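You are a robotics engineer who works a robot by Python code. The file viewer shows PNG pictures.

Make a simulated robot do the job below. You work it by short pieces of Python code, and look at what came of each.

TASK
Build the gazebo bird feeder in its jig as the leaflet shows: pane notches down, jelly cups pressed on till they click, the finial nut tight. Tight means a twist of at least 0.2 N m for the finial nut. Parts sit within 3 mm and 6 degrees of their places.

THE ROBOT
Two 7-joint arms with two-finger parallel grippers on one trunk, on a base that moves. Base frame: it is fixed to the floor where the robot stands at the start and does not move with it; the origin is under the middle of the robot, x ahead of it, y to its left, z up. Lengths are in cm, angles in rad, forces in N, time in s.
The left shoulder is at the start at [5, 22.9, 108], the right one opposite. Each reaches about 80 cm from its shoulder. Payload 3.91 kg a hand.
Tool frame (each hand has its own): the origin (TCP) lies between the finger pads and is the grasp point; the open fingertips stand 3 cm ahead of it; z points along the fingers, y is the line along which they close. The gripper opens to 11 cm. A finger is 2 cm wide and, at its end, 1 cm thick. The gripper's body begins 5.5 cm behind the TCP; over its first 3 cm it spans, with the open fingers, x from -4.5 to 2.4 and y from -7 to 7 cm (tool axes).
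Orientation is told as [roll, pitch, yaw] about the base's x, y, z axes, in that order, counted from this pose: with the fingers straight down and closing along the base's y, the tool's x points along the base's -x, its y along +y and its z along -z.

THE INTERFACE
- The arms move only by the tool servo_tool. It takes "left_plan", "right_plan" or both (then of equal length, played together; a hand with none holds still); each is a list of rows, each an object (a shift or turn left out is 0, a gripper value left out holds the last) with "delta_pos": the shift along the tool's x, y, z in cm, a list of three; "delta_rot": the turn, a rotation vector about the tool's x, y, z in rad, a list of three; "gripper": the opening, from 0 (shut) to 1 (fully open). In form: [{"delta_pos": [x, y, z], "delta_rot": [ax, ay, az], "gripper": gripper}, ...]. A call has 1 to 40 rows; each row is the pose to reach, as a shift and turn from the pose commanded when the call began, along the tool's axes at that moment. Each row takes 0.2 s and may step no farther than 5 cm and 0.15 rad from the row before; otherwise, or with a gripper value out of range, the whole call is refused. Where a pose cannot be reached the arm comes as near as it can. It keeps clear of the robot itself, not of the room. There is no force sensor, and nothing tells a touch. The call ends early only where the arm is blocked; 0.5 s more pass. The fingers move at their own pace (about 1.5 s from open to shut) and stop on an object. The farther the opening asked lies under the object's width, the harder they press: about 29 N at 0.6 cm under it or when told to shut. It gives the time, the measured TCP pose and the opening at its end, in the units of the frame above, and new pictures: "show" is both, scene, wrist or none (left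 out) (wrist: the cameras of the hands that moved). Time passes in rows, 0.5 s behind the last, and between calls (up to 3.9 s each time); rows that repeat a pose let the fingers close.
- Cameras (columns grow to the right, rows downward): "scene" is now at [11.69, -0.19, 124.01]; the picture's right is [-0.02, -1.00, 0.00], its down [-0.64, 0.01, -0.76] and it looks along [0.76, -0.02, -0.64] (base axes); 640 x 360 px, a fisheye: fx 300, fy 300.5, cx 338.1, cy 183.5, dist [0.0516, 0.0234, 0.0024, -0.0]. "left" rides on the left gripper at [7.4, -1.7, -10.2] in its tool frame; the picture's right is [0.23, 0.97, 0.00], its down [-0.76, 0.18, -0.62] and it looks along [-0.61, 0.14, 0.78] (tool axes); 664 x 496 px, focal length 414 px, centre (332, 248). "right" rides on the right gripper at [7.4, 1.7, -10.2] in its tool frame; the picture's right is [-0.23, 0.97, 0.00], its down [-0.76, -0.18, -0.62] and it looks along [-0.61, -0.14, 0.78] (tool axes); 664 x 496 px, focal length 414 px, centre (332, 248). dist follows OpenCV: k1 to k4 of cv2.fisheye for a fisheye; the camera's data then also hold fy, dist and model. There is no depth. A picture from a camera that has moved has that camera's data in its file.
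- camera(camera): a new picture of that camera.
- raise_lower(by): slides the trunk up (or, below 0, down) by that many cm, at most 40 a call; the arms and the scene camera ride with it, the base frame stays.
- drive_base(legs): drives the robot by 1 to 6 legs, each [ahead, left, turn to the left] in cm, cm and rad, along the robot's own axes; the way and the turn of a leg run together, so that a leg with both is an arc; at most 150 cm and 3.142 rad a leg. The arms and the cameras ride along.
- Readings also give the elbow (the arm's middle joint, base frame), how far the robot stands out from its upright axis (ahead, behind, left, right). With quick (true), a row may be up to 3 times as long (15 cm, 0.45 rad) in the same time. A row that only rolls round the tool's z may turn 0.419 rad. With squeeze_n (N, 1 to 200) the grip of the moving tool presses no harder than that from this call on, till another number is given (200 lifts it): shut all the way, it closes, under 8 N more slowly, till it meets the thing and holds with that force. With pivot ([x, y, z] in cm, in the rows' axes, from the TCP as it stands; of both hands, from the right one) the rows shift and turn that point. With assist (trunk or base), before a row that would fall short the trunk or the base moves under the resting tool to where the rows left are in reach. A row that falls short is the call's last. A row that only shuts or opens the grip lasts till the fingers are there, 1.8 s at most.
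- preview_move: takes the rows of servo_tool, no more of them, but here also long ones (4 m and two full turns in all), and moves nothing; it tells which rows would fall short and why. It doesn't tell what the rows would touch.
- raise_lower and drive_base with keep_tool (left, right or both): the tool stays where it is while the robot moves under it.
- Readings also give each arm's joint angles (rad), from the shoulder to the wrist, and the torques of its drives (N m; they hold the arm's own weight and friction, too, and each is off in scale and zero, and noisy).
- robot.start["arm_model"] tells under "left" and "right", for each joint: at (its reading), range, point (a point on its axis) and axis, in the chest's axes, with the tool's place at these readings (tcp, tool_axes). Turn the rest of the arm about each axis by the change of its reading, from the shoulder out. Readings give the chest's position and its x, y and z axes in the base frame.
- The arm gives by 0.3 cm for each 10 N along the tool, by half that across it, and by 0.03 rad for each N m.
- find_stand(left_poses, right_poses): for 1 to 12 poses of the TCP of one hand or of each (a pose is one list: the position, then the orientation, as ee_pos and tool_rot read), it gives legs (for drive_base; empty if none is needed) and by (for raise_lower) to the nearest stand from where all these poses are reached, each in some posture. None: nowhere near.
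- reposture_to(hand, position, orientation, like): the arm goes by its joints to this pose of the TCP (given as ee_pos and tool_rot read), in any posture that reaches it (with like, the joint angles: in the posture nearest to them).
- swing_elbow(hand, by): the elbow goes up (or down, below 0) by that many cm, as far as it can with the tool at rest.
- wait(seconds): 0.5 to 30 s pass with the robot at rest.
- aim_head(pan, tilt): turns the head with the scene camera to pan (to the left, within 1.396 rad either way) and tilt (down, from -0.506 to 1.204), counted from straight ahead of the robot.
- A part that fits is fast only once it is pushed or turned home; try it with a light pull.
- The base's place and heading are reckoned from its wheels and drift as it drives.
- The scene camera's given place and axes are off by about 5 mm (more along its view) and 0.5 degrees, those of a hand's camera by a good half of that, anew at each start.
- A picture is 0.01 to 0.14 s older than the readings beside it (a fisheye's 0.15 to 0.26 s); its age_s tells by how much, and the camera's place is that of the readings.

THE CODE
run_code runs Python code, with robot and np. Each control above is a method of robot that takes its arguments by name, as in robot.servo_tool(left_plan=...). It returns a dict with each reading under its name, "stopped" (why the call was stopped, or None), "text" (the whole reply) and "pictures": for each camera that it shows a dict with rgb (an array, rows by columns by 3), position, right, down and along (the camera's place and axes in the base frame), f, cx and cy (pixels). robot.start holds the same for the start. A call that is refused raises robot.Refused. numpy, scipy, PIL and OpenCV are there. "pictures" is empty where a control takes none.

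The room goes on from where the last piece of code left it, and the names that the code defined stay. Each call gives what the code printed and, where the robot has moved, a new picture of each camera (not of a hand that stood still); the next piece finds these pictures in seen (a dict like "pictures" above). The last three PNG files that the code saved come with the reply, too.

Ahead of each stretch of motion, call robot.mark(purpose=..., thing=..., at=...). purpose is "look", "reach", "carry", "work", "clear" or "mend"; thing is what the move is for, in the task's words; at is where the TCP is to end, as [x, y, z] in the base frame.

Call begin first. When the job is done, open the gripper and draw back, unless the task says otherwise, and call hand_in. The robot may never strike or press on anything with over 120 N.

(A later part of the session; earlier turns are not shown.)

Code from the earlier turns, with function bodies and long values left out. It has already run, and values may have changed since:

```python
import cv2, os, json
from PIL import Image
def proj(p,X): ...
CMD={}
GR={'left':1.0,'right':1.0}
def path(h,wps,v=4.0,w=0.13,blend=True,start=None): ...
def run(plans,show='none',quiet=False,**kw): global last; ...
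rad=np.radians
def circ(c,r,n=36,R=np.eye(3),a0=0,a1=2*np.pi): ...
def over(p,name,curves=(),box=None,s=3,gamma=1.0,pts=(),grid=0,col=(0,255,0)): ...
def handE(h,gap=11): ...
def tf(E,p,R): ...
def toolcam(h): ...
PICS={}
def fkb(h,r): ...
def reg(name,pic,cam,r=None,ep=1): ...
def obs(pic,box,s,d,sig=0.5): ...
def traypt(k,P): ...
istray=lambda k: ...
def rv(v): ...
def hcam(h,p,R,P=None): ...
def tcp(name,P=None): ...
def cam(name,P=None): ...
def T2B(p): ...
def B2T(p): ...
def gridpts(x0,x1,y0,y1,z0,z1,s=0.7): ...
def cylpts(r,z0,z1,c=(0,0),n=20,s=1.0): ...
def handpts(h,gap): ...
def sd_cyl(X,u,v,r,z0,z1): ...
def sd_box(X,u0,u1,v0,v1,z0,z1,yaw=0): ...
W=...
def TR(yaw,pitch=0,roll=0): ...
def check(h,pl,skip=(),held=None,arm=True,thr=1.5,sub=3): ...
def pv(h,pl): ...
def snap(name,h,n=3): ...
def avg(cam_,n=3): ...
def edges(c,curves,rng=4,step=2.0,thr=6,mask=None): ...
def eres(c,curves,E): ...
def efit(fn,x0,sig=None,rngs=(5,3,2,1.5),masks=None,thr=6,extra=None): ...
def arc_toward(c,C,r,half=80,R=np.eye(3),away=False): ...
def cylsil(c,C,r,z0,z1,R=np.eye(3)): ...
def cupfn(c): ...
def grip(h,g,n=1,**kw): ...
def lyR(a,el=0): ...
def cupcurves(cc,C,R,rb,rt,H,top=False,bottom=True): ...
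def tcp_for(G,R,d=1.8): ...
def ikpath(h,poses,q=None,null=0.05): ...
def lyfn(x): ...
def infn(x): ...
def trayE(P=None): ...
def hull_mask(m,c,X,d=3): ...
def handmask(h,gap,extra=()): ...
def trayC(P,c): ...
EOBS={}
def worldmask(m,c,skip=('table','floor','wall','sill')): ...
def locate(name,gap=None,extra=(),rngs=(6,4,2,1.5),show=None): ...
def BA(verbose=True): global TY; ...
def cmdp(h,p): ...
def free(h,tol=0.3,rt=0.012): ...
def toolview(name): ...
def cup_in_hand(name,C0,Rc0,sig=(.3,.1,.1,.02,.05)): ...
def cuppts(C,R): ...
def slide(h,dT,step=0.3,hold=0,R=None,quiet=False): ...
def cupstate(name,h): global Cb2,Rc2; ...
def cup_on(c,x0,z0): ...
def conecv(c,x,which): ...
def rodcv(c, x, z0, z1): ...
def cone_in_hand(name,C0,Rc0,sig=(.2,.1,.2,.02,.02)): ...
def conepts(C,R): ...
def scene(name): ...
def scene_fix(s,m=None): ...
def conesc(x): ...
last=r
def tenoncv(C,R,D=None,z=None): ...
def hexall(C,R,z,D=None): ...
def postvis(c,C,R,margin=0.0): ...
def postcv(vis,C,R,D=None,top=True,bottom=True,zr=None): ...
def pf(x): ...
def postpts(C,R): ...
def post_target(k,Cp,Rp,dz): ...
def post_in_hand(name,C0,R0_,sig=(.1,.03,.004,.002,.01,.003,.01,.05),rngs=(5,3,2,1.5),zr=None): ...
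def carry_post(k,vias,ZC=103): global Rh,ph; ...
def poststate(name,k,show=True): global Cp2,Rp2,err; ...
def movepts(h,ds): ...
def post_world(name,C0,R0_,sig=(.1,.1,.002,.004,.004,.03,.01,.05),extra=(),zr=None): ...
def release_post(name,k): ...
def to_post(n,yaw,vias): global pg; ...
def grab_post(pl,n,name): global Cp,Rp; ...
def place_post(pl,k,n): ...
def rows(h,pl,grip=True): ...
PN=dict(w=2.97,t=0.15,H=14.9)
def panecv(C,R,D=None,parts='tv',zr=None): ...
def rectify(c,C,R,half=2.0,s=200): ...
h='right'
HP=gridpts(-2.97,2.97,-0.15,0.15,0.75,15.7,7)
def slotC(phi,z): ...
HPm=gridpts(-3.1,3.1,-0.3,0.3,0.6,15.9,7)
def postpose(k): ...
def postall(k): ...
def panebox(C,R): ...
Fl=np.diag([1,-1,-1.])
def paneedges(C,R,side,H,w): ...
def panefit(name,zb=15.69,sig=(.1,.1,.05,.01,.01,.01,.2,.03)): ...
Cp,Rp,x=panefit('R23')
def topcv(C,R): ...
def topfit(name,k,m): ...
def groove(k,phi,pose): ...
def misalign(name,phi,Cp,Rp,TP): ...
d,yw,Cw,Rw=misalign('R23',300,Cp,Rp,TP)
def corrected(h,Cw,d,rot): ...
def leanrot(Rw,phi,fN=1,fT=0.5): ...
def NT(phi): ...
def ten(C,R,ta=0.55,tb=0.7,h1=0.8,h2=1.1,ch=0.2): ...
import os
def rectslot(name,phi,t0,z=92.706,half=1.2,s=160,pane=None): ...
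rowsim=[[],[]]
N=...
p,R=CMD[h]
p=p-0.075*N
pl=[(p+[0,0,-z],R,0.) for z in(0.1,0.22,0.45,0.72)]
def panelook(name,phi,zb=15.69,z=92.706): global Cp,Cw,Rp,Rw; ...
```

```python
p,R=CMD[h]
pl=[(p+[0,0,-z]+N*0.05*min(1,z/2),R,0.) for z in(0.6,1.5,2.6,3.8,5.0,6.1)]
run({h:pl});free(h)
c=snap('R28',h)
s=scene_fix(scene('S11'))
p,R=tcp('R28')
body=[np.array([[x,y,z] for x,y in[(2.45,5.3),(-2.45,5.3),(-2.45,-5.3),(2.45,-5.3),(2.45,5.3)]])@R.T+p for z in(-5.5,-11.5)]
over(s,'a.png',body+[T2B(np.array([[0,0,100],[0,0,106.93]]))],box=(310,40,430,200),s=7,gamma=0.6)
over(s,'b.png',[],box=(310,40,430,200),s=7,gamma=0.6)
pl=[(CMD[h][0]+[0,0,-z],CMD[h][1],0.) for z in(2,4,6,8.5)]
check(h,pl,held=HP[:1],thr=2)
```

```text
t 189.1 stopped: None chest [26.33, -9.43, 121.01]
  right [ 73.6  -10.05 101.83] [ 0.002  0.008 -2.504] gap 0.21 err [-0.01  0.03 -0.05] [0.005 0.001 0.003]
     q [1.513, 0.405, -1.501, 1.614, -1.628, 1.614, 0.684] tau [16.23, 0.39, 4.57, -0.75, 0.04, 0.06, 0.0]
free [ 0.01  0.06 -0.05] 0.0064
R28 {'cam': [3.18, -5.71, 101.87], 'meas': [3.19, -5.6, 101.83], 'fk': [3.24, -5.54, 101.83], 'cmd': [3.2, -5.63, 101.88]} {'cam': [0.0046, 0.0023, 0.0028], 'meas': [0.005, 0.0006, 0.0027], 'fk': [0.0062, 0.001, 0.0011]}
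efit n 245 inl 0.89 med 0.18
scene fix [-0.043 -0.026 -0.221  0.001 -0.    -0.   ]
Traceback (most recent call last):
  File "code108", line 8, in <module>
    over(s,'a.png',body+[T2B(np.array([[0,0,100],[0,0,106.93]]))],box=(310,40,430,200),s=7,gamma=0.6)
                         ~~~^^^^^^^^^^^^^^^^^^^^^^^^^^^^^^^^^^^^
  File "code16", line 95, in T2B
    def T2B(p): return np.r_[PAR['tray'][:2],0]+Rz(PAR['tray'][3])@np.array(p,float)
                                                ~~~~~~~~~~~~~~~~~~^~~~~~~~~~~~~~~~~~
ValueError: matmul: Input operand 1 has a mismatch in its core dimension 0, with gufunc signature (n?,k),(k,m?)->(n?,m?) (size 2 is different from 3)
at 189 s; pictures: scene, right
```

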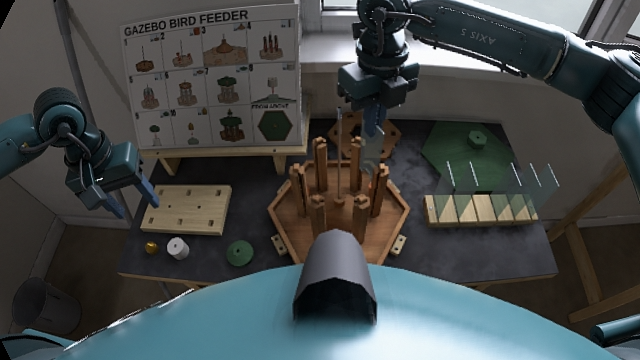

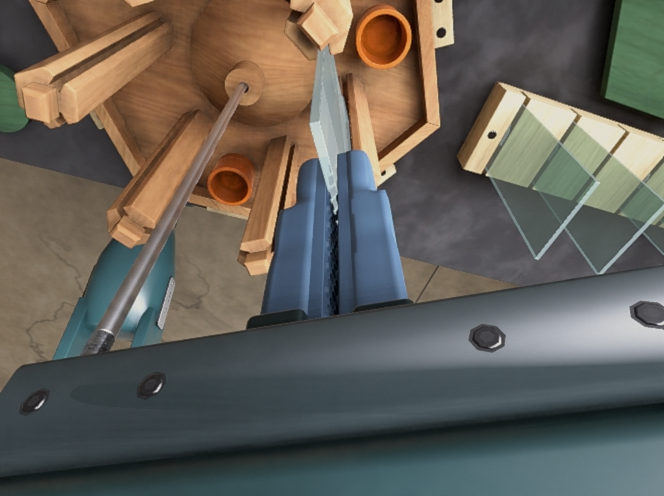

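```python
rodl=[np.array([T2B([0,0,100]),T2B([0,0,106.93])])]
over(s,'a.png',body+rodl,box=(310,40,430,200),s=7,gamma=0.6)
over(s,'b.png',[],box=(310,40,430,200),s=7,gamma=0.6)
over(c,'c.png',body+rodl,box=(0,250,332,496),s=3)
pl=[(CMD[h][0]+[0,0,-z],CMD[h][1],0.) for z in(2,4,6,8.5)]
check(h,pl,held=HP[:1],thr=2)
```

```text
a.png box (310, 40) s 7
b.png box (310, 40) s 7
c.png box (0, 250) s 3
right 4 rows; near: [(('held', 'post270'), (-0.72, 3)), (('body', 'rod'), (0.71, 3)), (('fing', 'post270'), (1.23, 3)), (('fing', 'post330'), (1.31, 2))] joint margin 0.44 [ 1.43  0.39 -1.66  1.58 -1.71  1.43  0.68]
at 189 s; pictures: a.png, b.png, c.png
```

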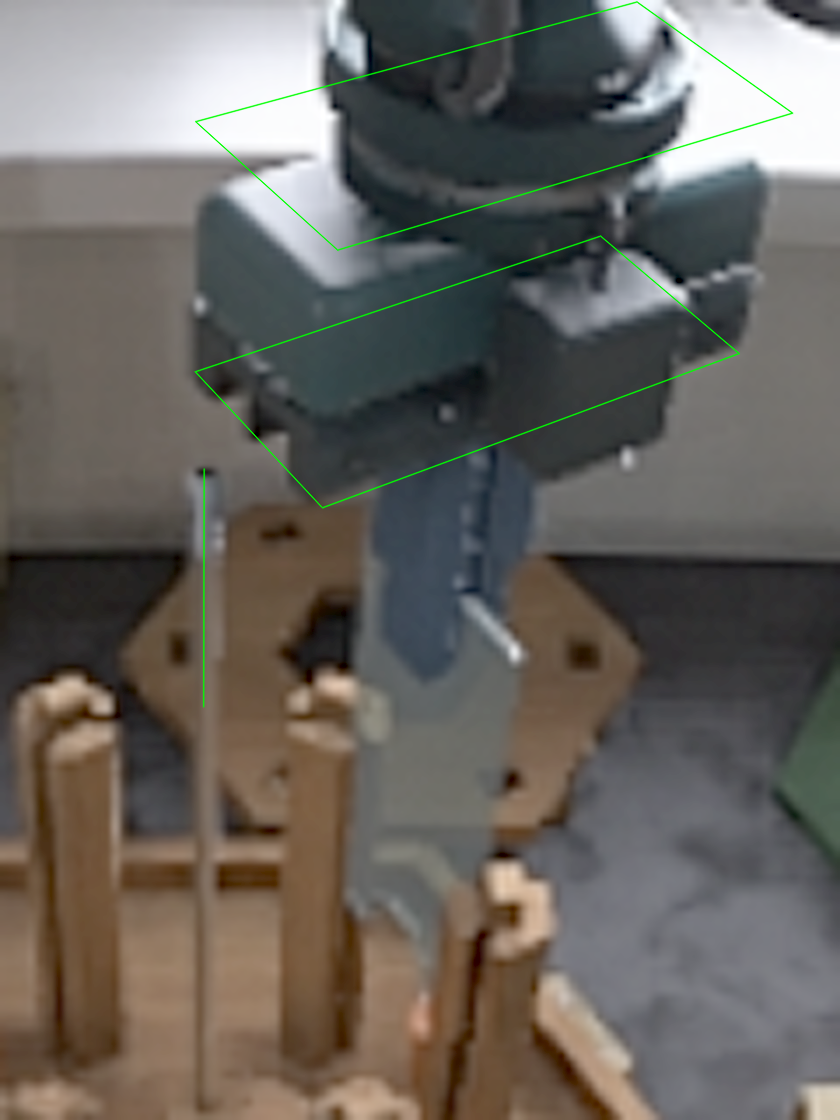

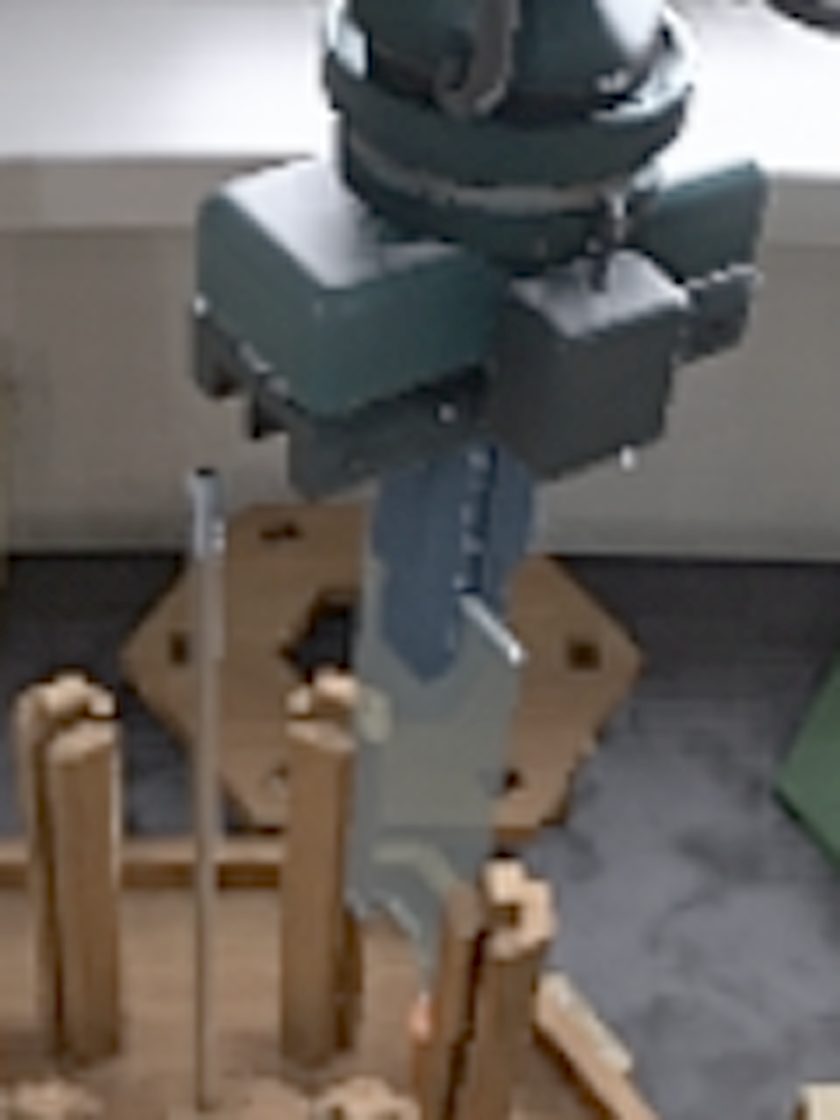

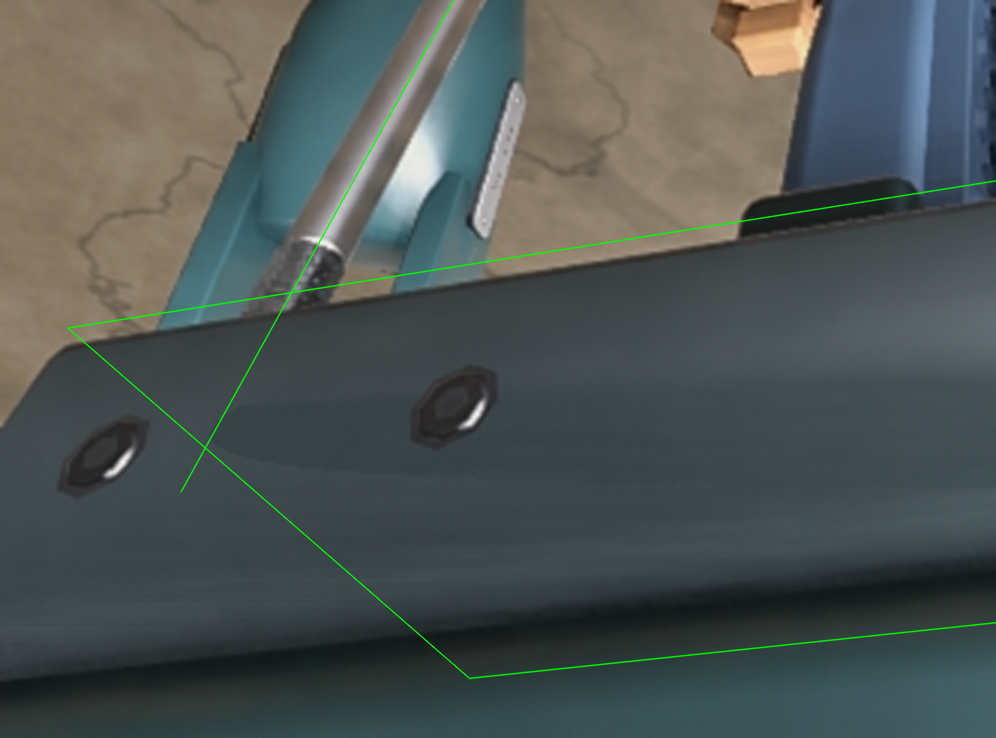

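```python
p,R=CMD[h]
run({h:[(p+[0,0,-z],R,0.) for z in(0.4,0.75,1.1)]})
if free(h):
    zs=[100.0,98.8,97.5,96.2,95.1,94.3,93.85,93.5,93.2]
    run({h:[(np.r_[p[:2],z],R,0.) for z in zs]});free(h)
    c=snap('R29',h);over(c,'a.png',box=(150,0,520,300),s=3)
```

```text
t 190.1 stopped: None chest [26.34, -9.44, 121.01]
  right [ 73.71 -10.03 100.84] [ 0.001  0.008 -2.504] gap 0.21 err [0.1  0.05 0.06] [0.006 0.001 0.003]
     q [1.494, 0.405, -1.513, 1.613, -1.644, 1.597, 0.682] tau [15.66, -0.1, 4.28, -0.61, -0.1, 0.01, -0.04]
free [ 0.04  0.06 -0.04] 0.0066
t 192.2 stopped: None chest [26.31, -9.44, 121.02]
  right [ 73.61 -10.06  93.41] [ 0.     0.007 -2.504] gap 0.21 err [-0.    0.02  0.21] [0.006 0.003 0.003]
     q [1.375, 0.393, -1.587, 1.574, -1.756, 1.478, 0.667] tau [13.87, -0.29, 3.51, -0.61, 0.02, -0.02, -0.11]
free [-0.06  0.06  0.12] 0.0065
R29 {'cam': [3.09, -5.65, 93.34], 'meas': [3.2, -5.61, 93.41], 'fk': [3.1, -5.53, 93.23], 'cmd': [3.2, -5.63, 93.2]} {'cam': [0.0021, 0.002, 0.0029], 'meas': [0.006, 0.0026, 0.0027], 'fk': [0.0038, 0.004, 0.0035]}
a.png box (150, 0) s 3
at 192 s; pictures: scene, right, a.png
```

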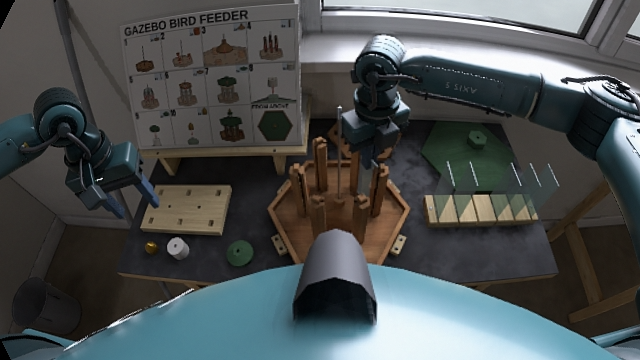

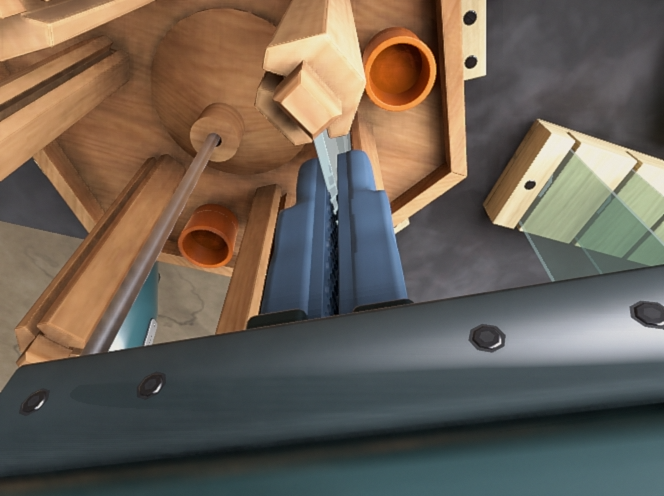

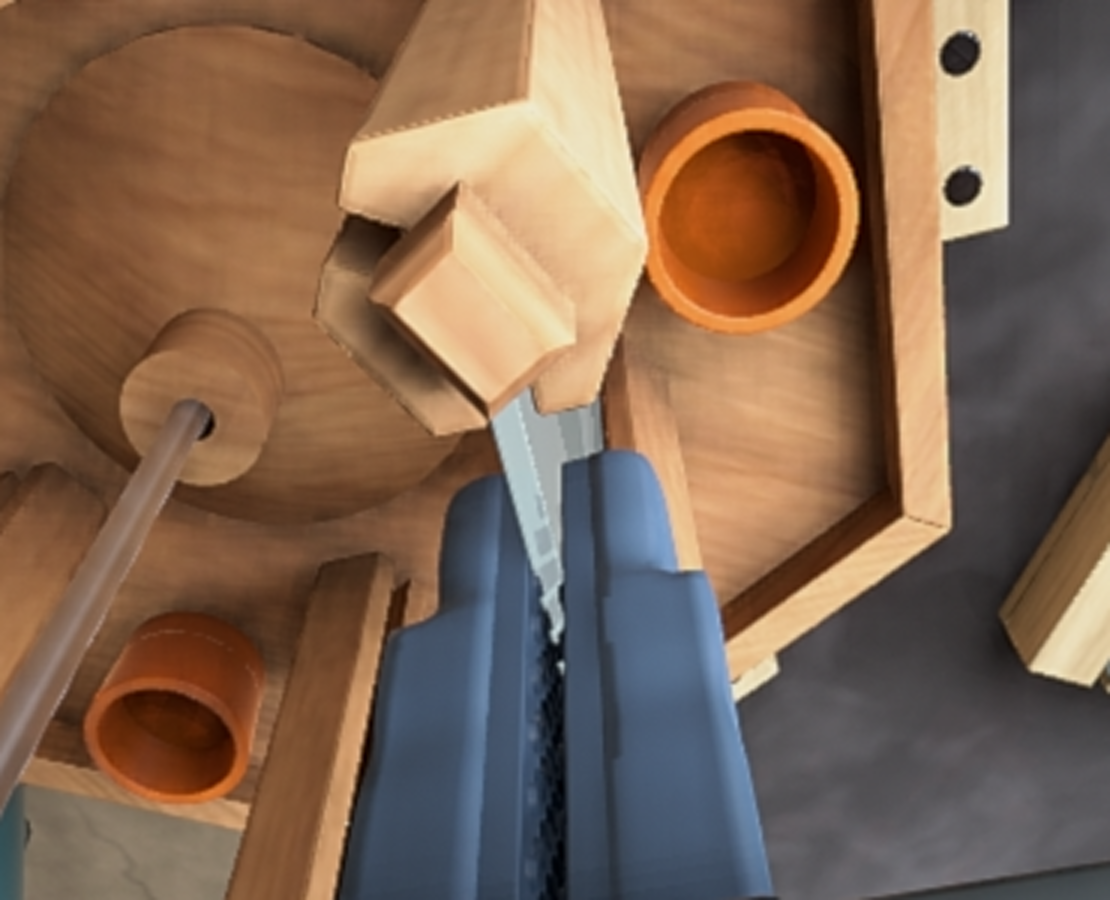

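```python
PU={0:0.45,1:0.45,3:0.38,4:0.45,5:0.48}
def slotbox(phi):
    for j,t in enumerate((-1.6,0,1.6)):
        q=slotC(phi,0)+np.array([-np.sin(rad(phi)),np.cos(rad(phi)),0])*t;W['set%d_%d'%(phi,j)]=('c',q[0],q[1],0.2,77,92.6)
slotbox(300)
def topane(i,via):
    v=-21.45-4.8*i;p0=B2T(CMD[h][0])
    return path(h,[dict(p=T2B([p0[0],p0[1],97.2]),v=1.8)]+via+[dict(p=T2B([PU[i],v+1.0,97.6]),R=TR(-180),v=4),dict(p=T2B([PU[i],v,96.2]),v=1.6),dict(p=T2B([PU[i],v,92.2]),v=1.1)])
GR[h]=0.3
pl=topane(0,[dict(p=T2B([3.4,-8,98.3]),v=2.5)])
check(h,pl,thr=1.5);GR[h]=0.
print([B2T(x[0]).round(1).tolist() for x in pl])
s=scene_fix(scene('S12'))
tops={0:-20.95,1:-25.8,3:-35.35,4:-40.2,5:-45.0}
over(s,'a.png',[np.array([T2B([PU[i]-2.96,v,91.3]),T2B([PU[i]+2.96,v,91.3])]) for i,v in tops.items()],box=(420,140,580,240),s=7,gamma=0.7)
```

```text
right 14 rows; near: [(('fing', 'pane1'), (0.51, 13)), (('fing', 'pane0'), (0.64, 13)), (('body', 'rod'), (0.71, 1)), (('fing', 'post270'), (1.01, 3)), (('fing', 'set300_1'), (1.43, 0))] joint margin 0.49 [ 1.42  0.87 -1.69  1.83 -1.73  1.37  0.99]
[[3.2, -5.6, 94.0], [3.2, -5.6, 95.7], [3.2, -6.1, 97.2], [3.3, -8.0, 98.1], [2.7, -10.7, 98.1], [2.1, -13.6, 98.0], [1.4, -16.4, 97.8], [0.7, -19.3, 97.6], [0.4, -21.0, 96.9], [0.5, -21.4, 95.8], [0.4, -21.4, 94.7], [0.4, -21.4, 93.7], [0.4, -21.4, 92.7], [0.4, -21.4, 92.2]]
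efit n 239 inl 0.88 med 0.19
scene fix [-0.035 -0.026 -0.237  0.    -0.    -0.001]
a.png box (420, 140) s 7
at 192 s; pictures: a.png
```

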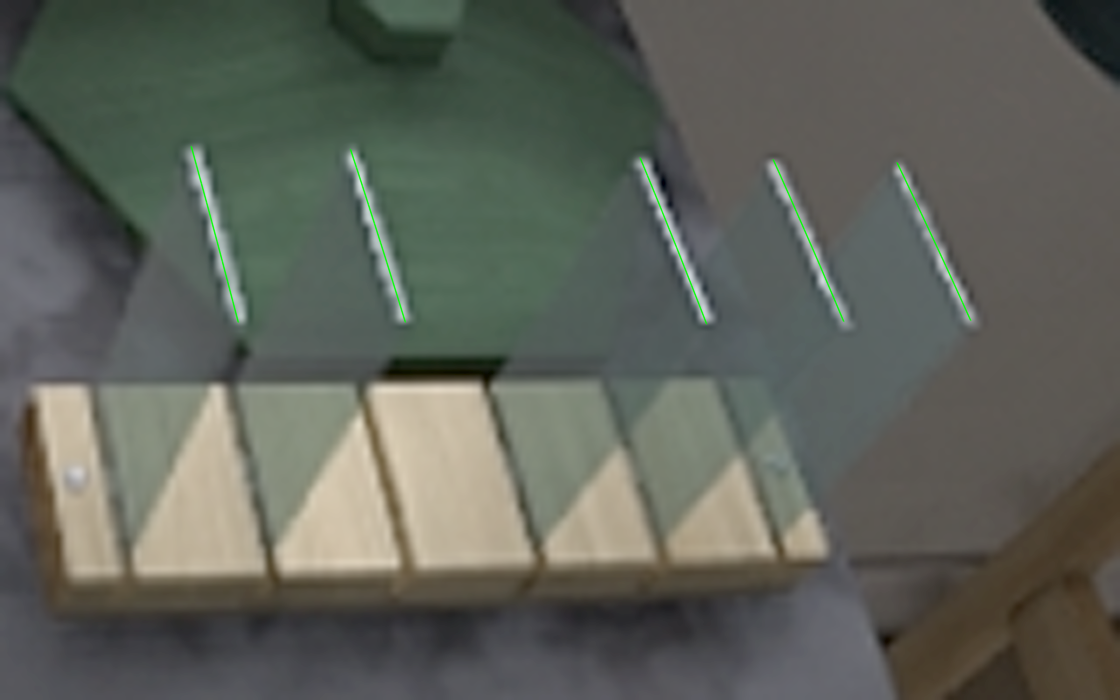

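```python
def fetch(i,via):
    v=-21.45-4.8*i
    p,R=CMD[h];GR[h]=0.3;pl=topane(i,via);GR[h]=0.
    robot.mark(purpose='clear',thing='pane',at=B2T(p).round(1).tolist() and (p+[0,0,4.5]).round(1).tolist())
    run({h:[(p,R,0.15)]},quiet=True)
    robot.mark(purpose='reach',thing='pane',at=T2B([PU[i],v,92.2]).round(1).tolist())
    run({h:pl})
    if not free(h): raise RuntimeError('not free')
    grip(h,0.0,quiet=True);print('gap',last['right_finger_gap'])
    if not 0.12<last['right_finger_gap']<0.35: raise RuntimeError('gap')
    W.pop('pane%d'%i,None)
def carrypath(phi,yaw,via,bias=-0.0):
    p0=B2T(CMD[h][0]);N,Tn=NT(phi)
    return path(h,[dict(p=T2B([p0[0],p0[1],95.0]),v=1.2),dict(p=T2B([p0[0],p0[1],109.6]),v=3.5)]+via+[dict(p=T2B(slotC(phi,110.1))+bias*N,R=TR(yaw),v=1.8)])
fetch(0,[dict(p=T2B([3.4,-8,98.3]),v=2.5)])
pl=carrypath(240,-210,[dict(p=T2B([-0.5,-17,111.2]),R=TR(-189),v=3.5),dict(p=T2B([-3.0,-7.3,111.0]),R=TR(-208),v=3.5)])
check(h,pl,held=HP,thr=1.5);pv(h,pl)
```

```text
t 196.1 stopped: None chest [26.41, -9.61, 120.93]
  right [ 72.68 -25.99  92.2 ] [ 0.003 -0.004 -3.033] gap 3.29 err [0.05 0.11 0.  ] [-0.003  0.004 -0.002]
     q [1.335, 0.864, -1.581, 1.833, -1.768, 1.433, 0.986] tau [13.55, 1.18, 4.02, -0.06, -0.11, -0.05, -0.02]
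free [0.02 0.06 0.  ] 0.005
gap 0.22
right 13 rows; near: [(('held', 'grack'), (-0.78, 1)), (('held', 'post270'), (0.5, 12)), (('held', 'post210'), (0.5, 12)), (('held', 'table'), (0.75, 0))] joint margin 0.30 [ 1.86  0.46 -1.65  1.84 -1.3   1.56  1.9 ]
every row is in reach
at 197 s; pictures: scene, right
```

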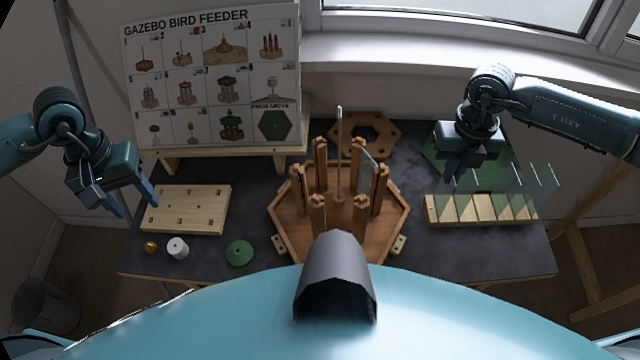

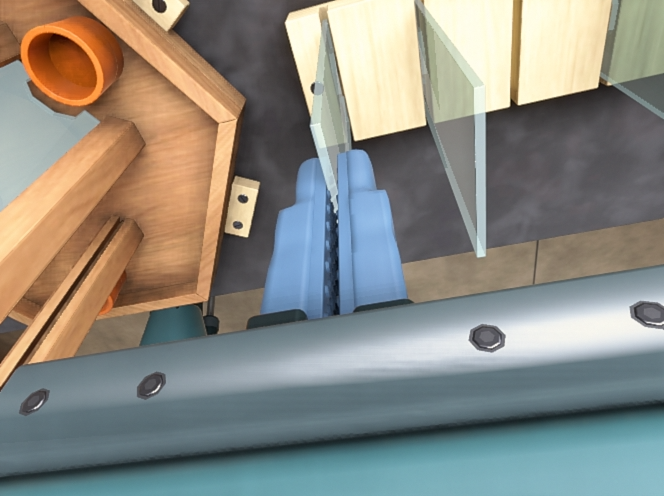

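```python
robot.mark(purpose='carry',thing='pane',at=T2B(slotC(240,93.4)).round(1).tolist())
run({h:pl});free(h)
zb=15.75
panelook('R30',240,zb)
```

```text
t 199.8 stopped: None chest [26.31, -9.5, 121.43]
  right [ 67.19 -10.71 110.13] [0.003 0.003 2.726] gap 0.17 err [-0.02  0.08  0.03] [-0.004 -0.002 -0.002]
     q [1.674, 0.456, -1.44, 1.845, -1.435, 1.716, 1.936] tau [14.32, 0.36, 4.36, -1.62, -0.02, 0.14, -0.07]
free [-0.05  0.06  0.07] 0.0047
R30 {'cam': [-3.35, -5.63, 110.04], 'meas': [-3.26, -5.55, 110.13], 'fk': [-3.32, -5.59, 110.21], 'cmd': [-3.25, -5.63, 110.1]} {'cam': [-0.0022, 0.0001, -0.0024], 'meas': [-0.004, -0.0015, -0.0025], 'fk': [-0.0018, -0.0022, -0.0037]}
efit n 266 inl 0.96 med 0.13
R30 e [-0.016  0.016 -0.037  0.     0.     0.   ] sd [0.038 0.037 0.022] tcp [ -3.32  -5.57 110.09] off cmd [-0.07  0.06 -0.01] [-0.002 -0.001 -0.003]
efit n 96 inl 0.95 med 0.14
pane [-0.196 -0.076 -0.001  0.006 -0.013 -0.005 -0.037  0.   ] [0.036 0.008 0.05  0.002 0.005 0.003 0.214 0.029]
R30 pane centre normal -0.064 along -0.260 z 94.34 yaw -0.0022 lean N 0.0040 T 0.0114
at 200 s; pictures: scene, right, a.png
```

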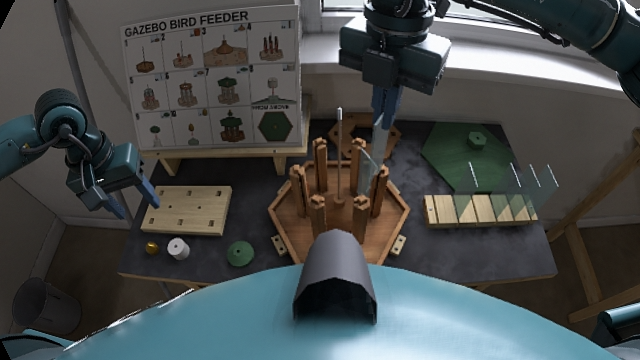

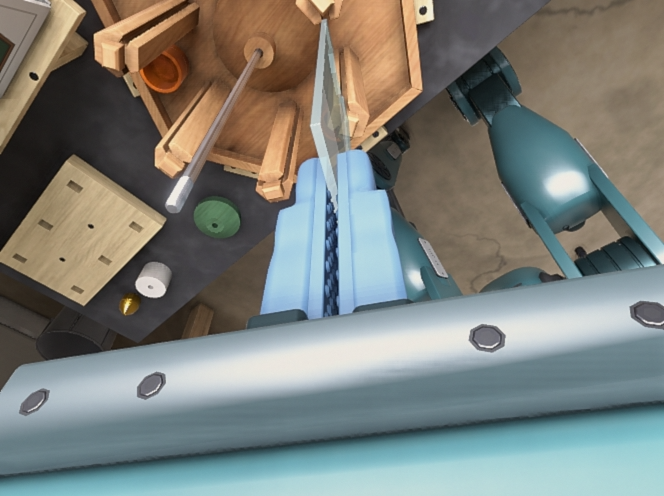

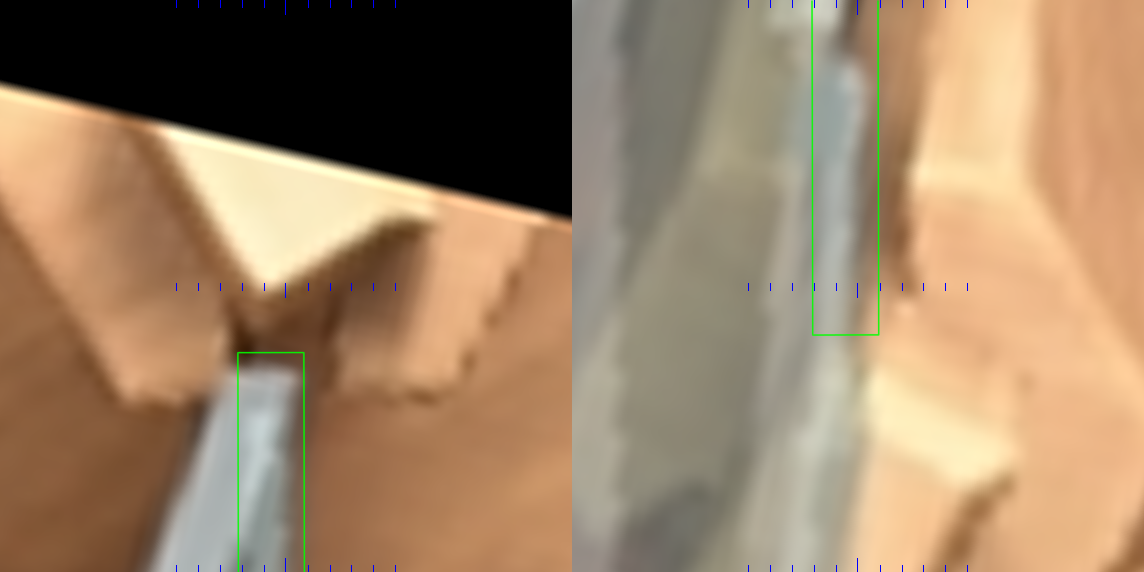

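```python
ct=toolview('R30')
over(ct,'t1.png',panefit.cv,box=(300,0,370,150),s=8);over(ct,'t2.png',[],box=(300,0,370,150),s=8)
over(toolview('R23'),'t3.png',[],box=(300,0,370,150),s=8)
Image.fromarray(np.hstack([np.array(Image.open(f)) for f in('t1.png','t2.png','t3.png')])).save('a.png')
for f in('t1.png','t2.png','t3.png'): os.remove(f)
print(efit.E[0][efit.E[0][:,0]==1])
```

```text
t1.png box (300, 0) s 8
t2.png box (300, 0) s 8
t3.png box (300, 0) s 8
[[  1.      0.      0.25  322.416  22.569   0.261   0.965]
 [  1.      0.      0.75  324.35   22.452   0.261   0.965]]
at 200 s; pictures: a.png
```

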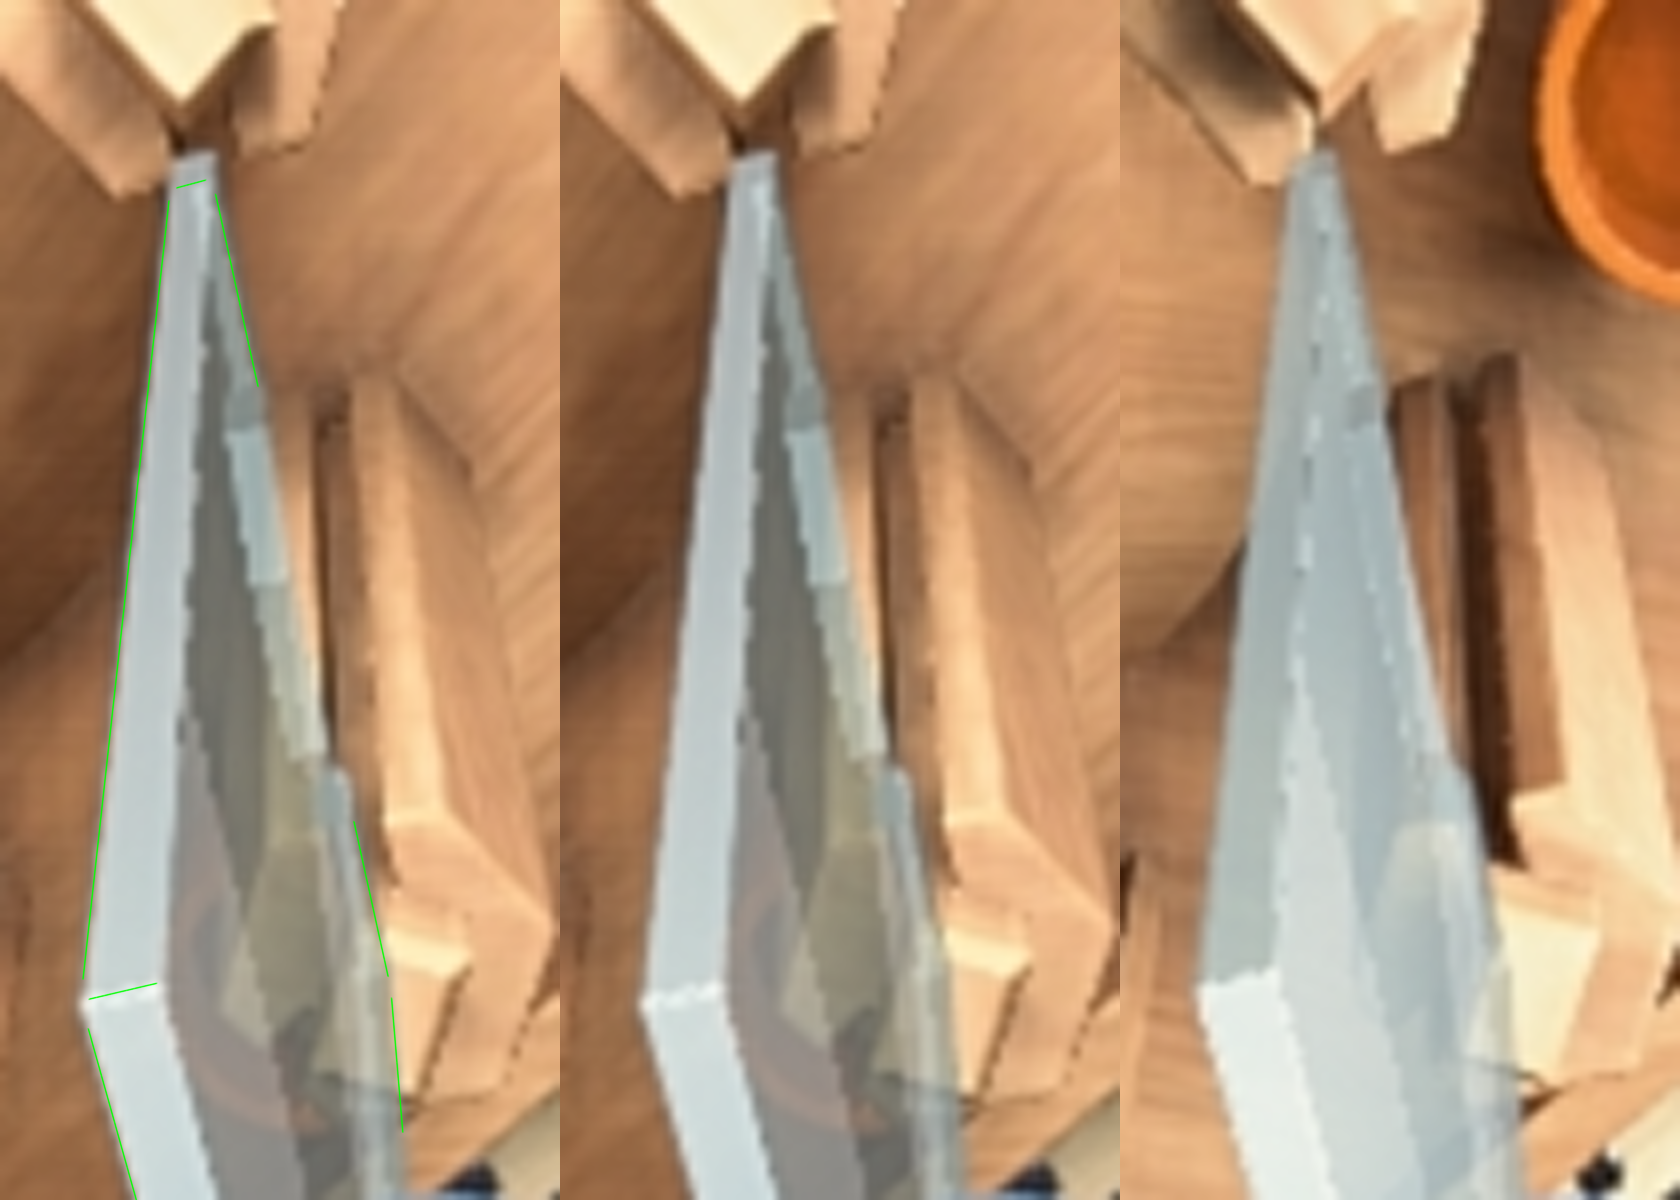

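```python
def panefit(name,zb=15.69,sig=(.1,.1,.05,.01,.01,.01,.2,.03)):
    ct=toolview(name);rgb=ct['rgb'].astype(float);g=np.clip(128+2.0*(rgb[...,2]-rgb[...,0])+60,0,255).astype(np.uint8)
    cc=dict(ct);cc['rgb']=np.dstack([g]*3)
    mk=lambda x:(np.array([x[0]-0.05,x[1]-0.05,zb+x[2]]),rv(x[3:6]+[0.003,-0.008,0])@Fl)
    def fn(x):
        e=paneedges(*mk(x),-1,PN['H']+x[6],PN['w']+x[7]);return [(ct,[e[0],e[2],e[3],e[4],e[5],e[6]]),(cc,[e[1]])]
    m=handmask('right',0.21)
    x=efit(fn,np.zeros(8),sig,(3,2,1.5),[m,m],thr=3);panefit.cv=fn(x)[0][1]+fn(x)[1][1];print('pane',mk(x)[0].round(3),x[3:].round(4),efit.E[1][:,3:5].round(1).tolist())
    return *mk(x),x
def panerect(name,phi,zb,z=92.706):
    global Cp,Rp,Cw,Rw
    Cp,Rp,x=panefit(name,zb);p,R=tcp(name);Cw,Rw=p+R@Cp,R@Rp;N,Tn=NT(phi);q=Cw-T2B(slotC(phi,0))
    print(name,'pane centre normal %.3f along %.3f z %.2f yaw %.4f lean N %.4f T %.4f'%(q@N,q@Tn,Cw[2],(Rw[:,0]@N)*np.sign(Rw[:,0]@Tn),Rw[:,2]@N,Rw[:,2]@Tn))
    Image.fromarray(np.hstack([rectslot(name,phi,t,z,half=1.3,s=220,pane=(Cw,Rw)) for t in(3.0,-3.0)])).save('a.png')
def panelook(name,phi,zb=15.69,z=92.706):
    snap(name,h);c=locate(name,extra=[HPm]);EOBS.pop(name);panerect(name,phi,zb,z)
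panerect('R30',240,zb)
over(toolview('R30'),'b.png',panefit.cv,box=(300,0,370,150),s=6)
```

```text
efit n 95 inl 0.95 med 0.14
pane [-0.195 -0.077 15.749] [ 0.003 -0.005 -0.005 -0.032 -0.   ] []
R30 pane centre normal -0.065 along -0.259 z 94.34 yaw -0.0022 lean N 0.0041 T 0.0113
b.png box (300, 0) s 6
at 200 s; pictures: a.png, b.png
```

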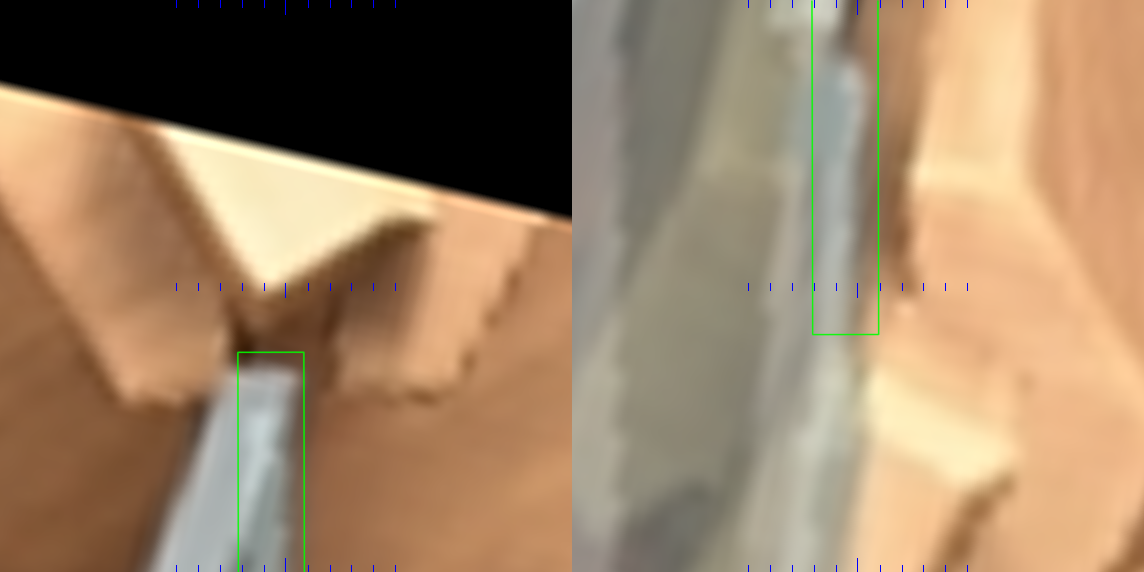

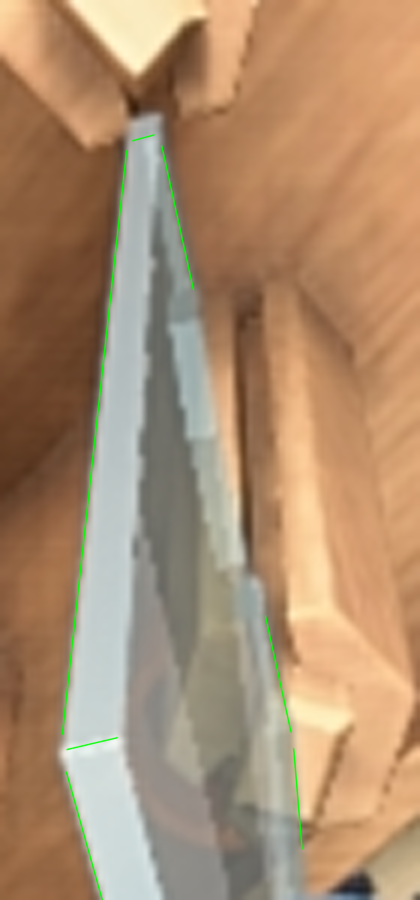

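```python
def panetip(name):
    rgb=PICS[name]['pic']['rgb'].astype(float);L=rgb[12:30,:,2]-0.6*rgb[12:30,:,0]
    c0=318+int(np.argmax(np.convolve(L[10:14,316:334].mean(0),np.ones(5),'valid')))
    pr=rgb[10:30,c0-1:c0+2,2].mean(1);g=np.diff(pr);i=int(np.argmax(g[3:16]))+3
    w=np.clip(g[i-1:i+2],0,None);return np.array([c0,10+0.5+(w*np.arange(i-1,i+2)).sum()/w.sum()])
def panefit(name,zb=15.69,sig=(.1,.1,.05,.01,.01,.01,.2,.02)):
    ct=toolview(name);tip=panetip(name)
    mk=lambda x:(np.array([x[0]-0.05,x[1]-0.05,zb+x[2]]),rv(x[3:6]+[0.003,-0.008,0])@Fl)
    def fn(x):
        e=paneedges(*mk(x),-1,PN['H']+x[6],PN['w']+x[7]);return [(ct,[e[0],e[2],e[3],e[4],e[5],e[6]])]
    def ex(x):
        C,R=mk(x);uv=np.ravel(proj(ct,C+R@[PN['w']+x[7],0,0]));return np.array([(uv-tip)@[0.26,0.965]]*12)*0.4
    x=efit(fn,np.zeros(8),sig,(3,2,1.5),[handmask('right',0.21)],thr=3,extra=ex);panefit.cv=paneedges(*mk(x),-1,PN['H']+x[6],PN['w']+x[7]);print('pane',mk(x)[0].round(3),x[3:].round(4),'tip',tip.round(2),'res',ex(x)[0].round(2))
    return *mk(x),x
for n in('R23','R24'): panefit(n)
panerect('R30',240,zb)
over(toolview('R30'),'b.png',panefit.cv,box=(300,0,370,150),s=6)
```

```text
efit n 94 inl 0.97 med 0.14
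pane [-0.057 -0.045 15.692] [ 0.    -0.002 -0.001 -0.011 -0.001] tip [324.    13.04] res 2.56
efit n 94 inl 0.98 med 0.13
pane [-0.118 -0.055 15.687] [ 0.001 -0.005 -0.002 -0.033 -0.001] tip [324.   21.2] res -0.1
efit n 96 inl 0.86 med 0.19
pane [-0.037 -0.04  15.749] [0.001 0.003 0.001 0.07  0.005] tip [324.    18.61] res 0.14
R30 pane centre normal -0.027 along -0.101 z 94.34 yaw 0.0036 lean N 0.0019 T 0.0037
b.png box (300, 0) s 6
at 200 s; pictures: a.png, b.png
```

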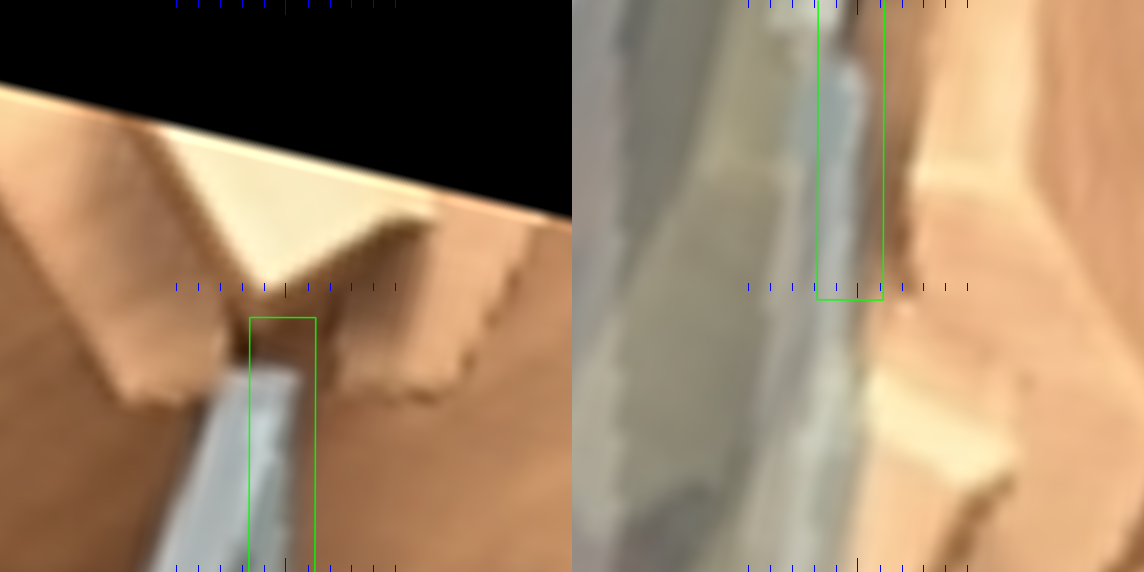

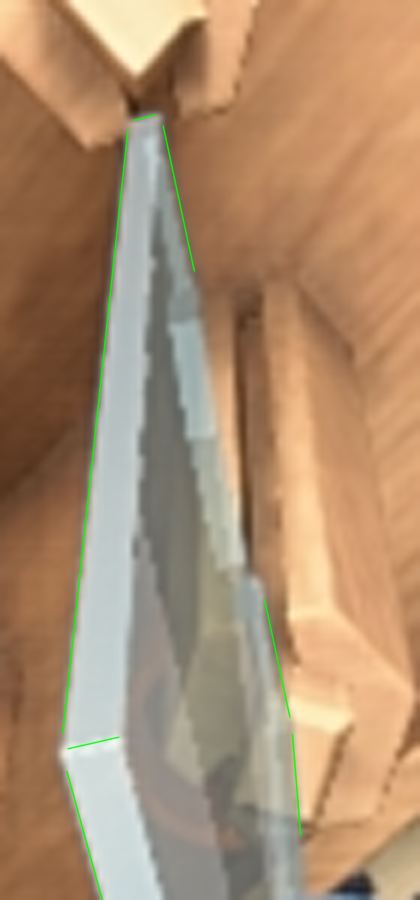

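```python
def nudge(phi,dn,dt,zs,yaw=0,rot=None):
    N,Tn=NT(phi);pn,Rn=corrected(h,Cw,N*dn+Tn*dt,np.array([0,0,yaw])+(0 if rot is None else rot))
    run({h:[(pn+[0,0,-z],Rn,0.) for z in zs]},quiet=True);print('tau',last['right_joint torques'][:4]);return free(h,0.2)
nudge(240,-0.03,0.09,(0.25,0.55,0.85,1.1,1.3))
panelook('R31',240,zb)
```

```text
tau [13.84, -0.28, 4.1, -1.39]
free [-0.06  0.01  0.08] 0.0026
R31 {'cam': [-3.21, -5.7, 108.85], 'meas': [-3.17, -5.6, 108.88], 'fk': [-3.25, -5.66, 108.89], 'cmd': [-3.16, -5.65, 108.8]} {'cam': [-0.0011, 0.0014, -0.0028], 'meas': [-0.004, -0.0015, -0.0025], 'fk': [-0.001, 0.0004, -0.0023]}
efit n 283 inl 0.96 med 0.13
R31 e [ 0.021 -0.001 -0.032  0.    -0.     0.   ] sd [0.035 0.03  0.02 ] tcp [ -3.19  -5.66 108.84] off cmd [-0.04 -0.01  0.04] [-0.002  0.    -0.002]
efit n 100 inl 0.91 med 0.15
pane [-0.199 -0.062 15.749] [0.001 0.003 0.006 0.052 0.163] tip [324.    18.63] res 0.17
R31 pane centre normal -0.040 along -0.124 z 93.09 yaw 0.0088 lean N 0.0021 T 0.0047
at 201 s; pictures: scene, right, a.png
```

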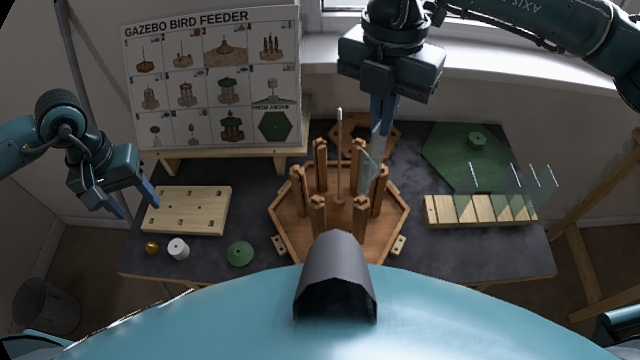

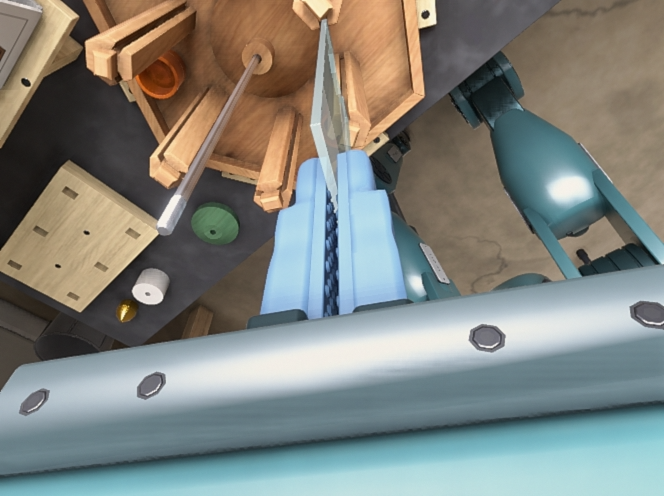

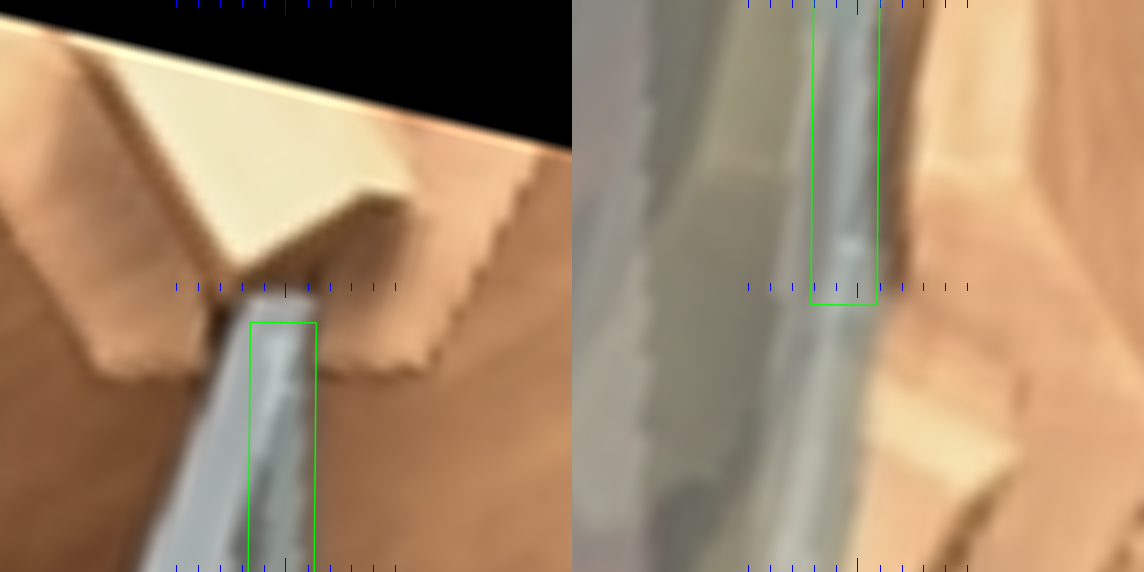

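```python
ok=nudge(240,-0.04,-0.07,(0.1,0.22,0.45,0.72),yaw=0.016)
def panefit(name,zb=15.69,sig=(.1,.1,.05,.01,.01,.01,.2,.005)):
    ct=toolview(name);tip=panetip(name)
    mk=lambda x:(np.array([x[0]-0.05,x[1]-0.05,zb+x[2]]),rv(x[3:6]+[0.003,-0.008,0])@Fl)
    def fn(x):
        e=paneedges(*mk(x),-1,PN['H']+x[6],PN['w']);return [(ct,[e[0],e[2],e[3],e[4],e[5],e[6]])]
    def ex(x):
        C,R=mk(x);uv=np.ravel(proj(ct,C+R@[PN['w'],0,0]));return np.array([(uv-tip)@[0.26,0.965]]*12)*0.4
    x=efit(fn,np.zeros(8),sig,(3,2,1.5),[handmask('right',0.21)],thr=3,extra=ex);panefit.cv=paneedges(*mk(x),-1,PN['H']+x[6],PN['w']);print('pane',mk(x)[0].round(3),x[3:].round(4),'tip',tip.round(2),'res',ex(x)[0].round(2))
    return *mk(x),x
panelook('R32',240,zb)
over(cam('R29'),'b.png',[],box=(240,20,380,160),s=8,grid=10)
```

```text
tau [14.09, 0.24, 4.45, -1.32]
free [ 0.   -0.01  0.05] 0.0021
R32 {'cam': [-3.21, -5.76, 108.05], 'meas': [-3.18, -5.61, 108.06], 'fk': [-3.2, -5.55, 108.2], 'cmd': [-3.2, -5.58, 108.08]} {'cam': [-0.0032, -0.0005, -0.0006], 'meas': [-0.0022, -0.0001, -0.0014], 'fk': [-0.0012, -0.0016, -0.0008]}
efit n 283 inl 0.93 med 0.13
R32 e [ 0.004  0.082 -0.029  0.    -0.     0.   ] sd [0.033 0.034 0.02 ] tcp [ -3.19  -5.56 108.08] off cmd [ 0.01  0.01 -0.  ] [-0.002 -0.001 -0.001]
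efit n 95 inl 0.99 med 0.15
pane [-0.158 -0.07  15.743] [ 0.003 -0.004 -0.003  0.02   0.   ] tip [324.    21.35] res 0.08
R32 pane centre normal -0.136 along -0.115 z 92.33 yaw -0.0179 lean N 0.0040 T 0.0109
b.png box (240, 20) s 8
at 202 s; pictures: scene, right, a.png, b.png
```

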